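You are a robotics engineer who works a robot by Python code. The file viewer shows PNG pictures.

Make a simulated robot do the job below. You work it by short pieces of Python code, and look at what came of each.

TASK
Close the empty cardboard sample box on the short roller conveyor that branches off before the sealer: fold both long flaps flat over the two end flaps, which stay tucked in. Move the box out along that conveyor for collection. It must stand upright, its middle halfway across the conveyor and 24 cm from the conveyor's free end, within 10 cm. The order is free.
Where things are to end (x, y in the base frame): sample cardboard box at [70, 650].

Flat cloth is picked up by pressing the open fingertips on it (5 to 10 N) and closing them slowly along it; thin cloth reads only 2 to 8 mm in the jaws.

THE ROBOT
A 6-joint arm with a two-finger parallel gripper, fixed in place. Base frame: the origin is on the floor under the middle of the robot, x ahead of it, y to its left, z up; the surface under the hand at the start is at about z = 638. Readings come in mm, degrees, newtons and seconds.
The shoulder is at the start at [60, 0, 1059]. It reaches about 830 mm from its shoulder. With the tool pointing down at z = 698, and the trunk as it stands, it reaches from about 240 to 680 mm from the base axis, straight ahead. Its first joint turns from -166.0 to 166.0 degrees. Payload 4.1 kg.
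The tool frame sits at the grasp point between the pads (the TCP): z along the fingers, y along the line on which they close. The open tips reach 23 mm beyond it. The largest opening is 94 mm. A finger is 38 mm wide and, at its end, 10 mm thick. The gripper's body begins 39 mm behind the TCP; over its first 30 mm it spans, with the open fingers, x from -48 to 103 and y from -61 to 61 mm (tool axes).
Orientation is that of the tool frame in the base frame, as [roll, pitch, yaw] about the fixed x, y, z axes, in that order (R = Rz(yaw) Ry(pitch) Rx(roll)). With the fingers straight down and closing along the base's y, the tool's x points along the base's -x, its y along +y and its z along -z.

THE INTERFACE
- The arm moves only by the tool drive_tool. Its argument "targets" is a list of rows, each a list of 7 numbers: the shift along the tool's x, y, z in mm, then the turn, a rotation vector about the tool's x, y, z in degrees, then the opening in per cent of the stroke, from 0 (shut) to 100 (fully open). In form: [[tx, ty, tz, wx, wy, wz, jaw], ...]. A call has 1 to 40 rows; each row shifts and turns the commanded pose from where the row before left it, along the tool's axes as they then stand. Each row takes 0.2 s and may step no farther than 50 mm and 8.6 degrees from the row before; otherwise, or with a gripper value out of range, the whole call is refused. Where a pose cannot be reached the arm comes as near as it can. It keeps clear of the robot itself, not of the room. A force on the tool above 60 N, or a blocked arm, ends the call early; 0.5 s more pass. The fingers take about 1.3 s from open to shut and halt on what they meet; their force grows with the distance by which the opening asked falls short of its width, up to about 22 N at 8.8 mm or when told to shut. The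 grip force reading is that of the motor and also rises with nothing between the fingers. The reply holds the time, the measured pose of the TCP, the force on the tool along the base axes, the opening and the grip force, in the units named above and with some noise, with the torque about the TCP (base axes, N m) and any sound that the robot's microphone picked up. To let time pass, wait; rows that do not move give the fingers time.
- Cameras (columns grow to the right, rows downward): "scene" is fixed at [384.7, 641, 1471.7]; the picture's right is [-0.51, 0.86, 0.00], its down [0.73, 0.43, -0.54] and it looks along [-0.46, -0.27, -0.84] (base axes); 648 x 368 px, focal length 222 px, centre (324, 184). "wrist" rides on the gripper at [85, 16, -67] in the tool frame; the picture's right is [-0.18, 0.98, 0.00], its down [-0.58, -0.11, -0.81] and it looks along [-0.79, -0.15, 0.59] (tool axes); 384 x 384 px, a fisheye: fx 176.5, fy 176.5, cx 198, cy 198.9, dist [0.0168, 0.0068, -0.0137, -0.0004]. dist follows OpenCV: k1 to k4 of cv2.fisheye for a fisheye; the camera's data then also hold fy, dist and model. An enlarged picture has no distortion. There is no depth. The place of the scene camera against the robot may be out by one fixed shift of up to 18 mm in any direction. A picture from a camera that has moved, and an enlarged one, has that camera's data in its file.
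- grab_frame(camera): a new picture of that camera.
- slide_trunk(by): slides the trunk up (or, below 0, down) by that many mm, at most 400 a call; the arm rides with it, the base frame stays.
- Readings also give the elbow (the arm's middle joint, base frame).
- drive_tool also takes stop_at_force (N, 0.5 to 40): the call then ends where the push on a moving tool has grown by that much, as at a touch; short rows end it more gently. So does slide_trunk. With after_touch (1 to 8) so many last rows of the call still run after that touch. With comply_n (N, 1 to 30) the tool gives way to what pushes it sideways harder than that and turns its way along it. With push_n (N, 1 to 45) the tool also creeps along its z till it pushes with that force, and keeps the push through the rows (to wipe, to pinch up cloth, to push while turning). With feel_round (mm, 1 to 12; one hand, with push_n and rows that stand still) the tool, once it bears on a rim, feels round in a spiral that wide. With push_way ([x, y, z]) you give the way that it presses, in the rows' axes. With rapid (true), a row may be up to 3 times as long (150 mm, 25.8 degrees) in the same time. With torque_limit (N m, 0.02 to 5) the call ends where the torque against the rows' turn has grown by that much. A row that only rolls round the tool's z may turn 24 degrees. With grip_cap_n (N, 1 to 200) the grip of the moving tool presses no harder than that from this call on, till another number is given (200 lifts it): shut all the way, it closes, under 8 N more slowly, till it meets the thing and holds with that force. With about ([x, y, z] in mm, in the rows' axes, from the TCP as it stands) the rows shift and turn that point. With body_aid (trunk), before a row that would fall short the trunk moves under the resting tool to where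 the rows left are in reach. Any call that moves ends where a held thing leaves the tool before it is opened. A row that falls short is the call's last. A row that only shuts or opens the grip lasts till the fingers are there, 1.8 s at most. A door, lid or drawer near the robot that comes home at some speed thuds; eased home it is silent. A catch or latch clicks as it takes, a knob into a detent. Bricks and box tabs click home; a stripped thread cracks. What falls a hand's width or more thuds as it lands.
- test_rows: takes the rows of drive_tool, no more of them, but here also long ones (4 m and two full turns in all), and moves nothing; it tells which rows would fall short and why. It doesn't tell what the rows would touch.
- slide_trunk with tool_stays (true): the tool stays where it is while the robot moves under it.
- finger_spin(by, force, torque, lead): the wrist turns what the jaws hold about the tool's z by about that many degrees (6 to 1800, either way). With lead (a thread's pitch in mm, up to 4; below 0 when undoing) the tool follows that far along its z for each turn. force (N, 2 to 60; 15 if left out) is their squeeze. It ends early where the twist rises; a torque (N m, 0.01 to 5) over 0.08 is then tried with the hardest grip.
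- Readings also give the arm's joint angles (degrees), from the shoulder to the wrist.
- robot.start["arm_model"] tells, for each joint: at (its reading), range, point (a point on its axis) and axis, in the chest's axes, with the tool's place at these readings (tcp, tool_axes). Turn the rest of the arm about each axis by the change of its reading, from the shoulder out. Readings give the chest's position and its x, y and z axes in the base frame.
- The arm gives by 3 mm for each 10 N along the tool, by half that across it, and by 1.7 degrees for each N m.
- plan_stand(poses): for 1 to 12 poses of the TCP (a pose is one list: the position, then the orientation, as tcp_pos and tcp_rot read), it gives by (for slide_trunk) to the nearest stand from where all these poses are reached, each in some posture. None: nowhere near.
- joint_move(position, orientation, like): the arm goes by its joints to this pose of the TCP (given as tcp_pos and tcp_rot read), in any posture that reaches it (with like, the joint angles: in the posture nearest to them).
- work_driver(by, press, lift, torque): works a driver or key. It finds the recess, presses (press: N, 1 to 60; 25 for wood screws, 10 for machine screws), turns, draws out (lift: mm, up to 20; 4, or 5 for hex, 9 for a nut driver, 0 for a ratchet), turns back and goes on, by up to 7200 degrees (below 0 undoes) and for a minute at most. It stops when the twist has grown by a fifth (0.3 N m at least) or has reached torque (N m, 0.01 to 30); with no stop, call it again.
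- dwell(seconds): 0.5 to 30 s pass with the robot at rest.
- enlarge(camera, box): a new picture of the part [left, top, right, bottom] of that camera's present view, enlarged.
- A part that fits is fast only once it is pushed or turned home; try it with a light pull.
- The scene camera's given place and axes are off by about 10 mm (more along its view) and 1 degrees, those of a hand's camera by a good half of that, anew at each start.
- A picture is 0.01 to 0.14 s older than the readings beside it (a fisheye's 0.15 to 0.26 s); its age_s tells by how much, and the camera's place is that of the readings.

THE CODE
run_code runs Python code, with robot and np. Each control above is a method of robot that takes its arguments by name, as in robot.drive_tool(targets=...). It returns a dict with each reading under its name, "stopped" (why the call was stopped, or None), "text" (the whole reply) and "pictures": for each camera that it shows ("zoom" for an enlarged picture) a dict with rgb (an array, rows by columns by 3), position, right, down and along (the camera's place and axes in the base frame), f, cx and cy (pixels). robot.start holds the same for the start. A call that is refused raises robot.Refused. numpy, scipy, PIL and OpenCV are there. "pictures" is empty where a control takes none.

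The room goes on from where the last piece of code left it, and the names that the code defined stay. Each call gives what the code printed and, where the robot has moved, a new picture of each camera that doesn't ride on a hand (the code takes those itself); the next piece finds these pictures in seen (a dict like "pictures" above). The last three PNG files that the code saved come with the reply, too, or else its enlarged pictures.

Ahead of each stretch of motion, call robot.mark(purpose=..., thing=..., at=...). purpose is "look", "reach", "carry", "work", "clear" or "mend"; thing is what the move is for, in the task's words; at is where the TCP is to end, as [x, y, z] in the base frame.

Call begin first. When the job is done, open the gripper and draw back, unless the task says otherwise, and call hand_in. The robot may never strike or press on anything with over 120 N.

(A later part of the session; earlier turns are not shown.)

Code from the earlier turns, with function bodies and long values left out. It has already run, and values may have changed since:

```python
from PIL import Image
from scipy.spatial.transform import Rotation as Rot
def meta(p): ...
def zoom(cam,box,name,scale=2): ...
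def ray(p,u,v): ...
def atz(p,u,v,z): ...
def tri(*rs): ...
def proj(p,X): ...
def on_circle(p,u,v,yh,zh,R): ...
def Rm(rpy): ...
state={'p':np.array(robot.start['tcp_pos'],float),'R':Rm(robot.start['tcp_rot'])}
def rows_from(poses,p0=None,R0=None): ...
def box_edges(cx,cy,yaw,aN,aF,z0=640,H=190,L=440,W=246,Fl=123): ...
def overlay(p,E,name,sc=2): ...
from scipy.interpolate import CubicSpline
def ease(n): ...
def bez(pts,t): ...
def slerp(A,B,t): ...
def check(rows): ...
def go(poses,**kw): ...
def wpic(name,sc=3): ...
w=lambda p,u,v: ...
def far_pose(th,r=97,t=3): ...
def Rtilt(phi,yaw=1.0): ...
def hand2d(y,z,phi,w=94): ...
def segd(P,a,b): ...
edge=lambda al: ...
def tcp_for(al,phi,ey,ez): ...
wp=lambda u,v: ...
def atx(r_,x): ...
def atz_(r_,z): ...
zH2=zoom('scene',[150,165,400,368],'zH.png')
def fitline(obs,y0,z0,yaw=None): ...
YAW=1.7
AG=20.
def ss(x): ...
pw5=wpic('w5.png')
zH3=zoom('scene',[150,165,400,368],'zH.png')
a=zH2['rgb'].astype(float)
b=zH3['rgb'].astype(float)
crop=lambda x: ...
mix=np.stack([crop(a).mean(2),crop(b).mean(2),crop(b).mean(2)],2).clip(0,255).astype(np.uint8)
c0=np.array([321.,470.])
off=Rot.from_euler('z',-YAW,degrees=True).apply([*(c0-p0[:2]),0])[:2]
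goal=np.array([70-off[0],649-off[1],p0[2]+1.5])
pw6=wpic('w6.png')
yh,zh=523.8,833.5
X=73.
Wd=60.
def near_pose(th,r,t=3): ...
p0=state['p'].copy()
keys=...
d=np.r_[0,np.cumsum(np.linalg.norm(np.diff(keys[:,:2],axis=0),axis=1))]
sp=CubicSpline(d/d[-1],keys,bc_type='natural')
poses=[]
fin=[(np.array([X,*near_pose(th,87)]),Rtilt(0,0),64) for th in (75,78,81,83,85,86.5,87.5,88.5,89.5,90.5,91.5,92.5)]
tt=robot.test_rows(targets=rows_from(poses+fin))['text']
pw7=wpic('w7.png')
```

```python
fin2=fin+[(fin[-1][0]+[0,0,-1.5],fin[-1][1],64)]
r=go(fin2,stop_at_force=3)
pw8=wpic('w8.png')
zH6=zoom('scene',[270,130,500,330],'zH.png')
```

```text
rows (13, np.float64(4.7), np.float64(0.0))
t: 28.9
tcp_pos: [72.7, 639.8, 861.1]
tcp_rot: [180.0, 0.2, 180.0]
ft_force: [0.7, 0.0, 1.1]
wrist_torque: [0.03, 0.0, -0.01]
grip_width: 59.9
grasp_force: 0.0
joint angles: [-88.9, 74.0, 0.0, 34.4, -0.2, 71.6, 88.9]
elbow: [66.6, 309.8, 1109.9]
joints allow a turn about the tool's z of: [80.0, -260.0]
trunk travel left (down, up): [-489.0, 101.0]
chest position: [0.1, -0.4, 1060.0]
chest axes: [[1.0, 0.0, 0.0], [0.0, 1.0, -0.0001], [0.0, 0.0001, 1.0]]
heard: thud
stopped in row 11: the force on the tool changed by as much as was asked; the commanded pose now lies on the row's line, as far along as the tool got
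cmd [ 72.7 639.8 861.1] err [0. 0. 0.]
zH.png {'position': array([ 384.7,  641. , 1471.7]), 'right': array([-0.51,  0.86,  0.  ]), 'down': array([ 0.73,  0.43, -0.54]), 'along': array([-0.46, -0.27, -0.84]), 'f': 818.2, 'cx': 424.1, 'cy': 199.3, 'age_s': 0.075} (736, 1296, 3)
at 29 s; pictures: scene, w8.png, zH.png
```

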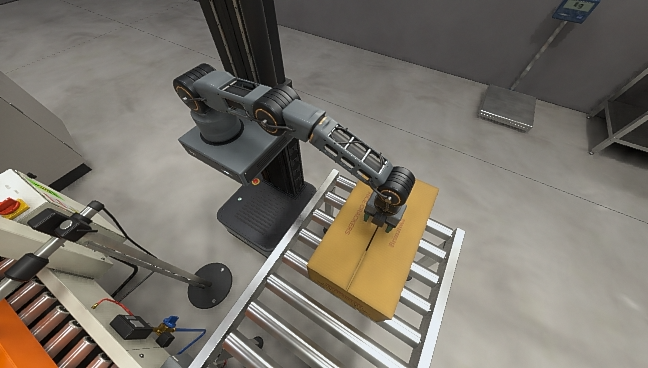

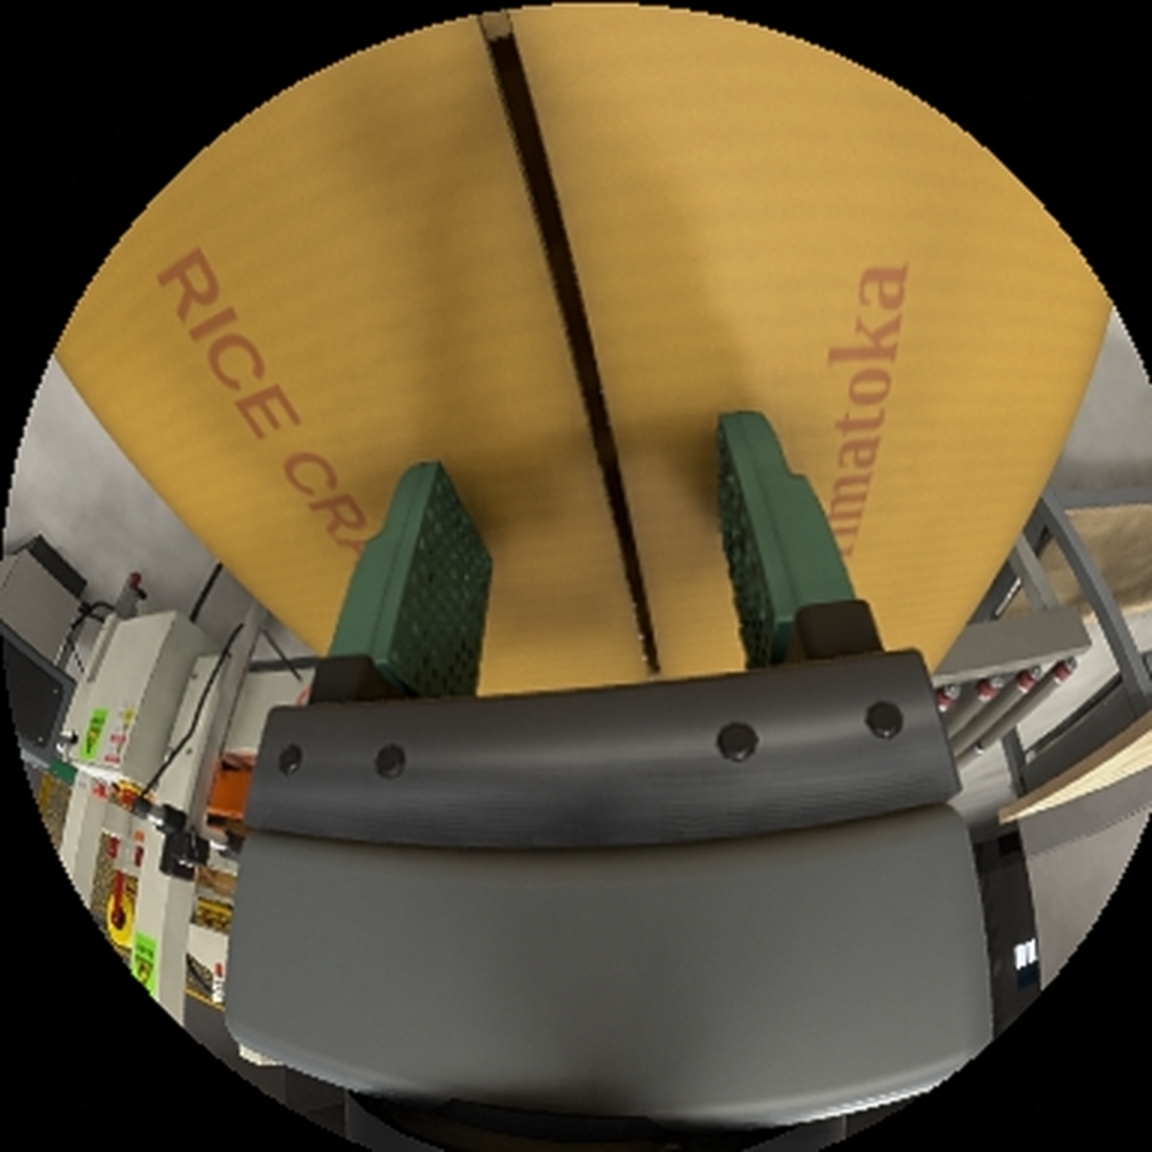

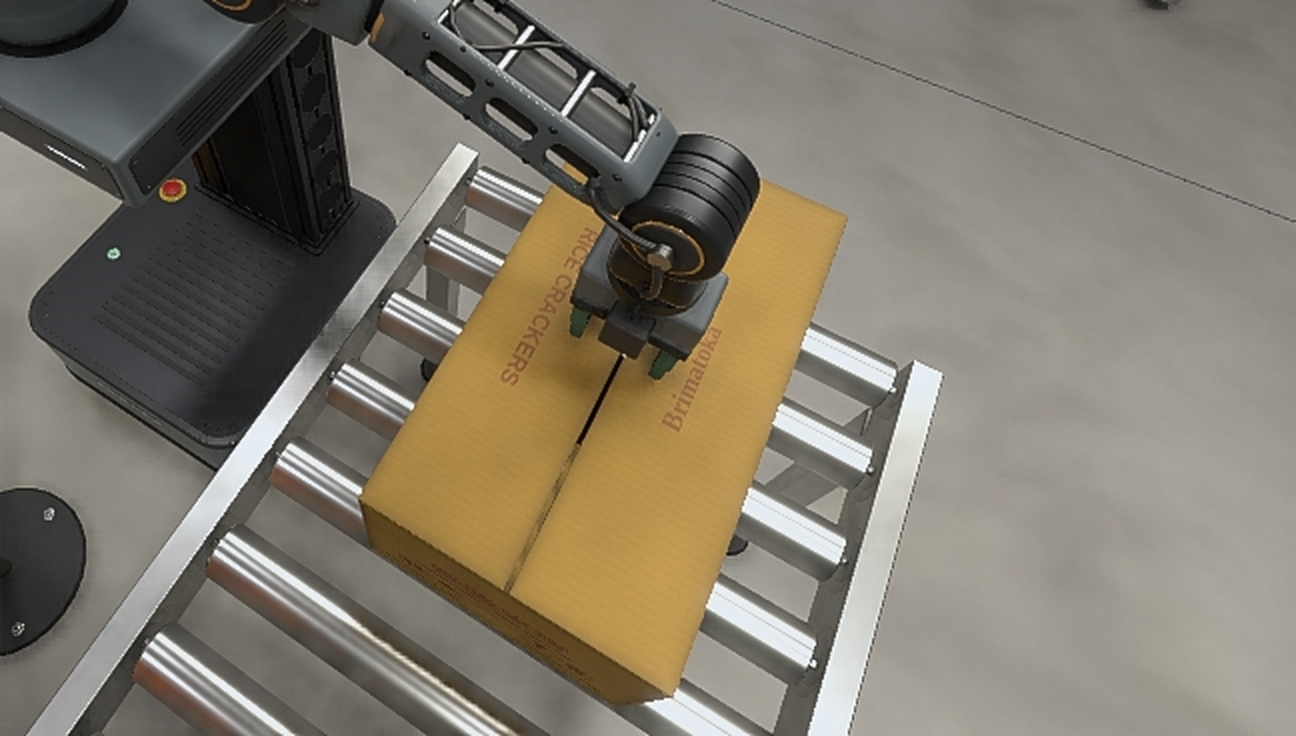

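```python
p0=state['p'].copy(); R0=state['R']
goal=np.array([40,480,1020.])
poses=[(bez([p0,p0+[0,-5,90],goal+[10,60,-15],goal],t),slerp(R0,Rtilt(0,0),t),min(100,64+max(0,i-1)*9)) for i,t in enumerate(ease(11))]
tt=robot.test_rows(targets=rows_from(poses))['text']; print(check(rows_from(poses)),tt)
assert tt.startswith('every')
robot.mark(purpose='clear',thing='sample cardboard box',at=[float(v) for v in goal])
r=go(poses)
pw9=wpic('w9.png')
zH7=zoom('scene',[270,130,500,330],'zH.png')
zH8=zoom('scene',[300,250,410,330],'zI.png')
```

```text
(11, np.float64(35.8), np.float64(0.0)) every row is in reach
rows (11, np.float64(35.8), np.float64(0.0))
t: 31.4
tcp_pos: [40.4, 482.3, 1021.1]
tcp_rot: [-179.9, 0.1, -180.0]
ft_force: [-0.3, 0.6, 0.0]
wrist_torque: [-0.02, -0.01, 0.01]
grip_width: 93.3
grasp_force: 0.0
joint angles: [-92.3, 25.8, 0.0, 92.4, -0.2, 61.8, 92.4]
elbow: [51.7, 167.8, 1326.6]
joints allow a turn about the tool's z of: [80.0, -260.0]
trunk travel left (down, up): [-489.0, 101.0]
chest position: [-0.0, -0.5, 1060.0]
chest axes: [[1.0, 0.0, 0.0001], [0.0, 1.0, -0.0001], [-0.0001, 0.0001, 1.0]]
cmd [  40.  480. 1020.] err [0.4 2.3 1.1]
zH.png {'position': array([ 384.7,  641. , 1471.7]), 'right': array([-0.51,  0.86,  0.  ]), 'down': array([ 0.73,  0.43, -0.54]), 'along': array([-0.46, -0.27, -0.84]), 'f': 818.2, 'cx': 424.1, 'cy': 199.3, 'age_s': 0.087} (736, 1296, 3)
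zI.png {'position': array([ 384.7,  641. , 1471.7]), 'right': array([-0.51,  0.86,  0.  ]), 'down': array([ 0.73,  0.43, -0.54]), 'along': array([-0.46, -0.27, -0.84]), 'f': 2045.4, 'cx': 363.3, 'cy': -606.7, 'age_s': 0.087} (736, 1296, 3)
at 31 s; pictures: scene, w9.png, zH.png, zI.png
```

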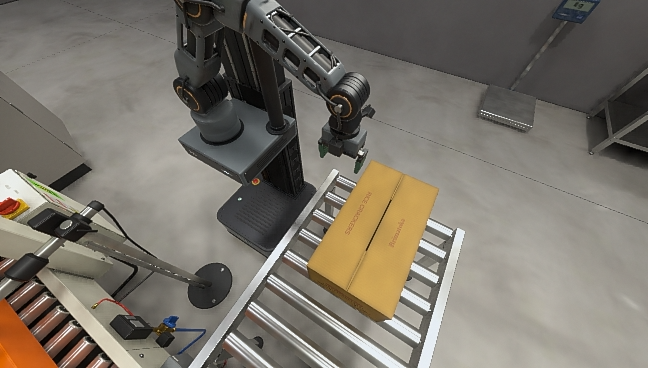

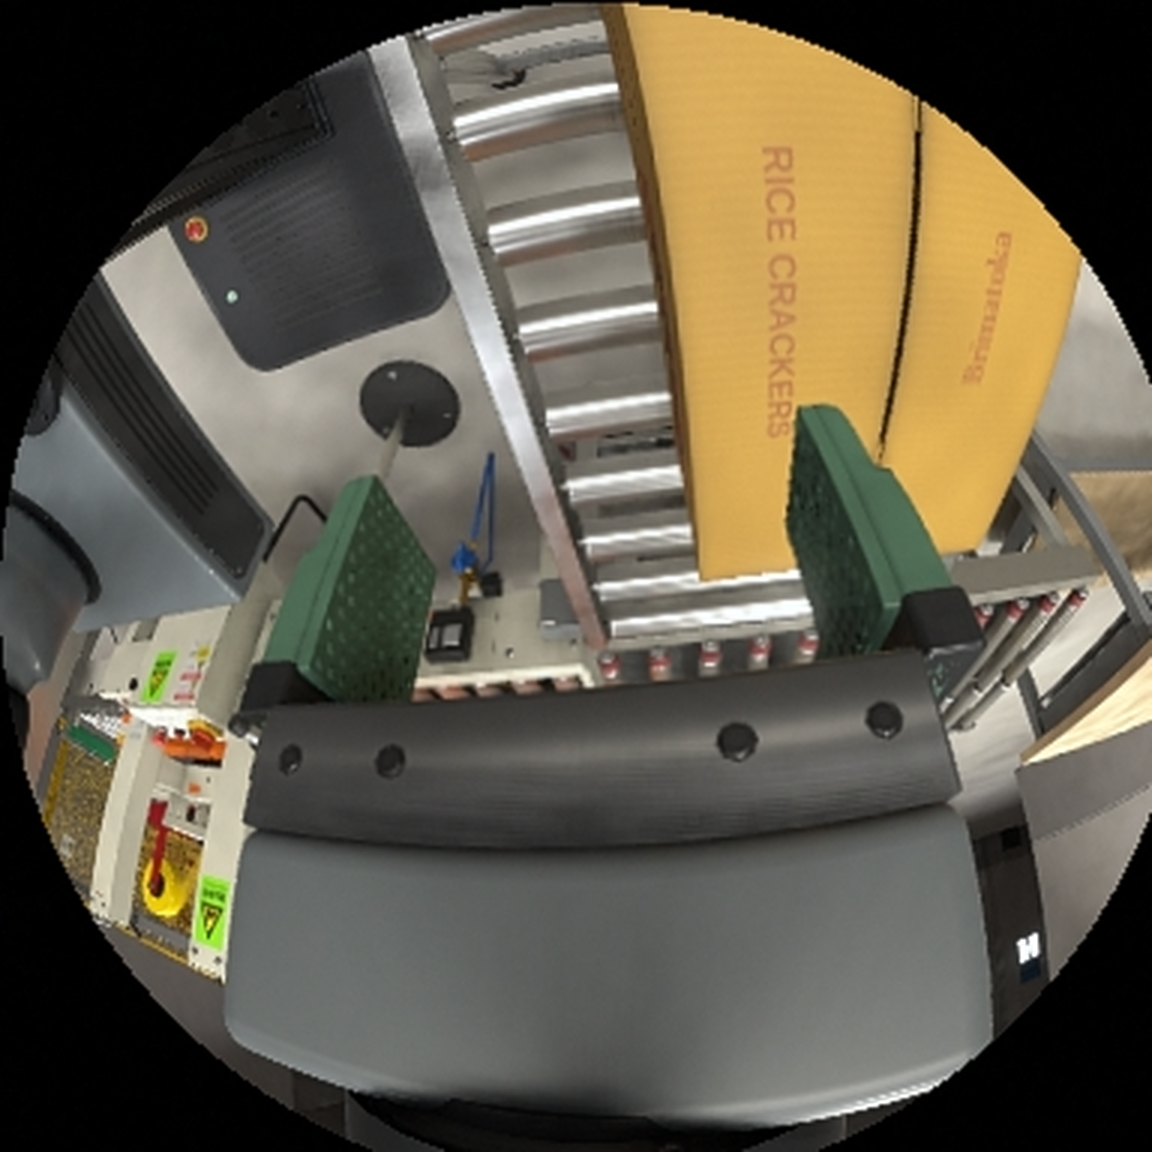

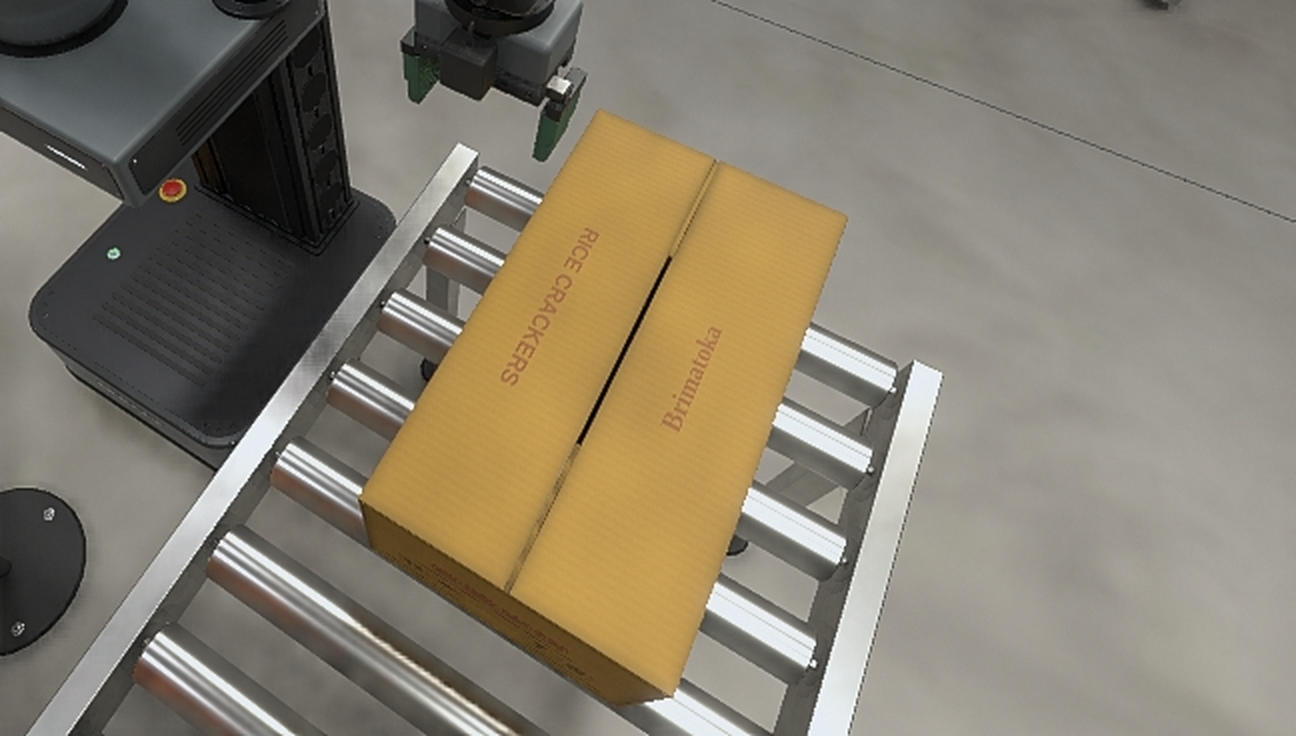

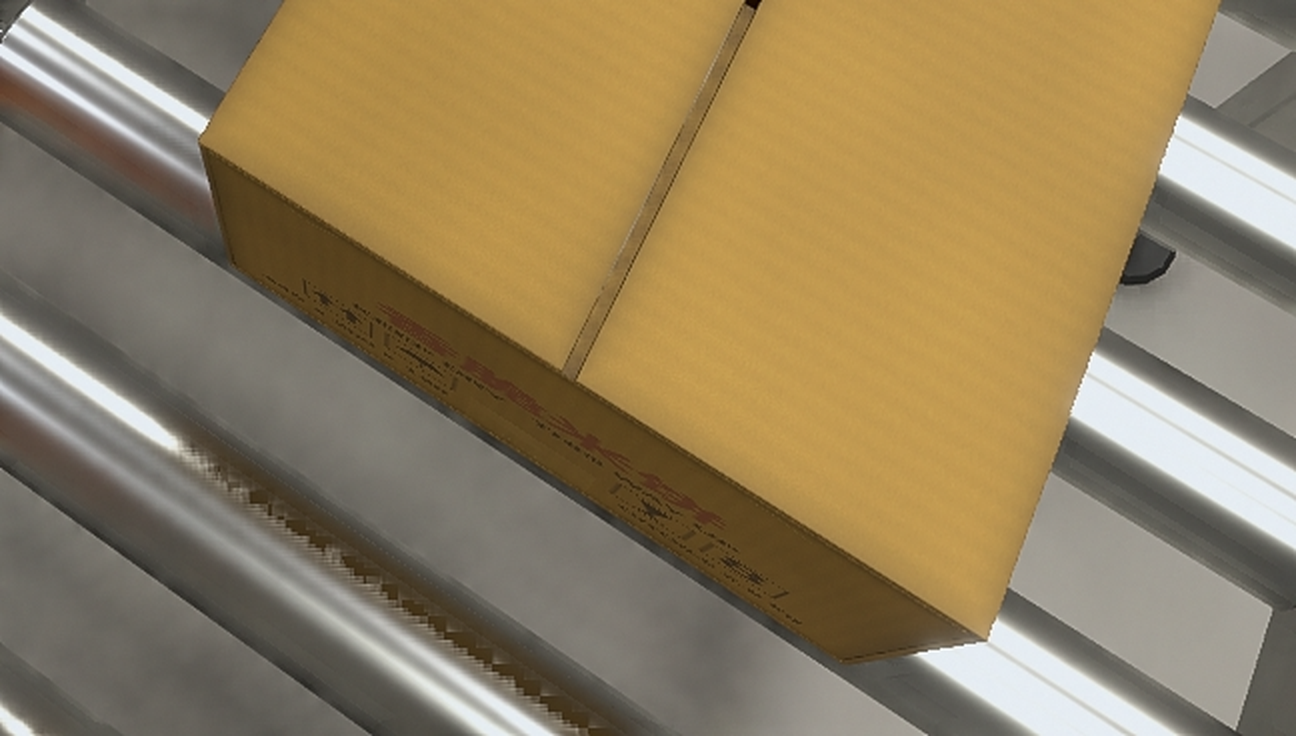

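```python
C=np.array([atz(zH7,*uv,835) for uv in [(601,109),(848,217),(673,696),(360,498)]]); print(C,C.mean(0))
e1=atz(zH7,460,143,638); e2=atz(zH7,942,374,638); print('free end corners',e1,e2)
m=C.mean(0); print('from free end',m[0]-(e1[0]+e2[0])/2,'off the middle line',m[1]-(e1[1]+e2[1])/2)
print('wrist corners',atz_(w(pw9,700,580),835),atz_(w(pw9,980,549),835))
```

```text
[[-144.94  532.21  835.  ]
 [-143.87  776.91  835.  ]
 [ 288.91  776.73  835.  ]
 [ 288.33  528.4   835.  ]] [ 72.11 653.56 835.  ]
free end corners [-167.92  367.51  638.  ] [-162.5   957.47  638.  ]
from free end 237.31622045891038 off the middle line -8.93133832795445
wrist corners [286.68 520.45 835.  ] [285.19 769.44 835.  ]
at 31 s; pictures: none, as the robot has not moved
```

Request:
hand_in()

```text
Handed in.
```

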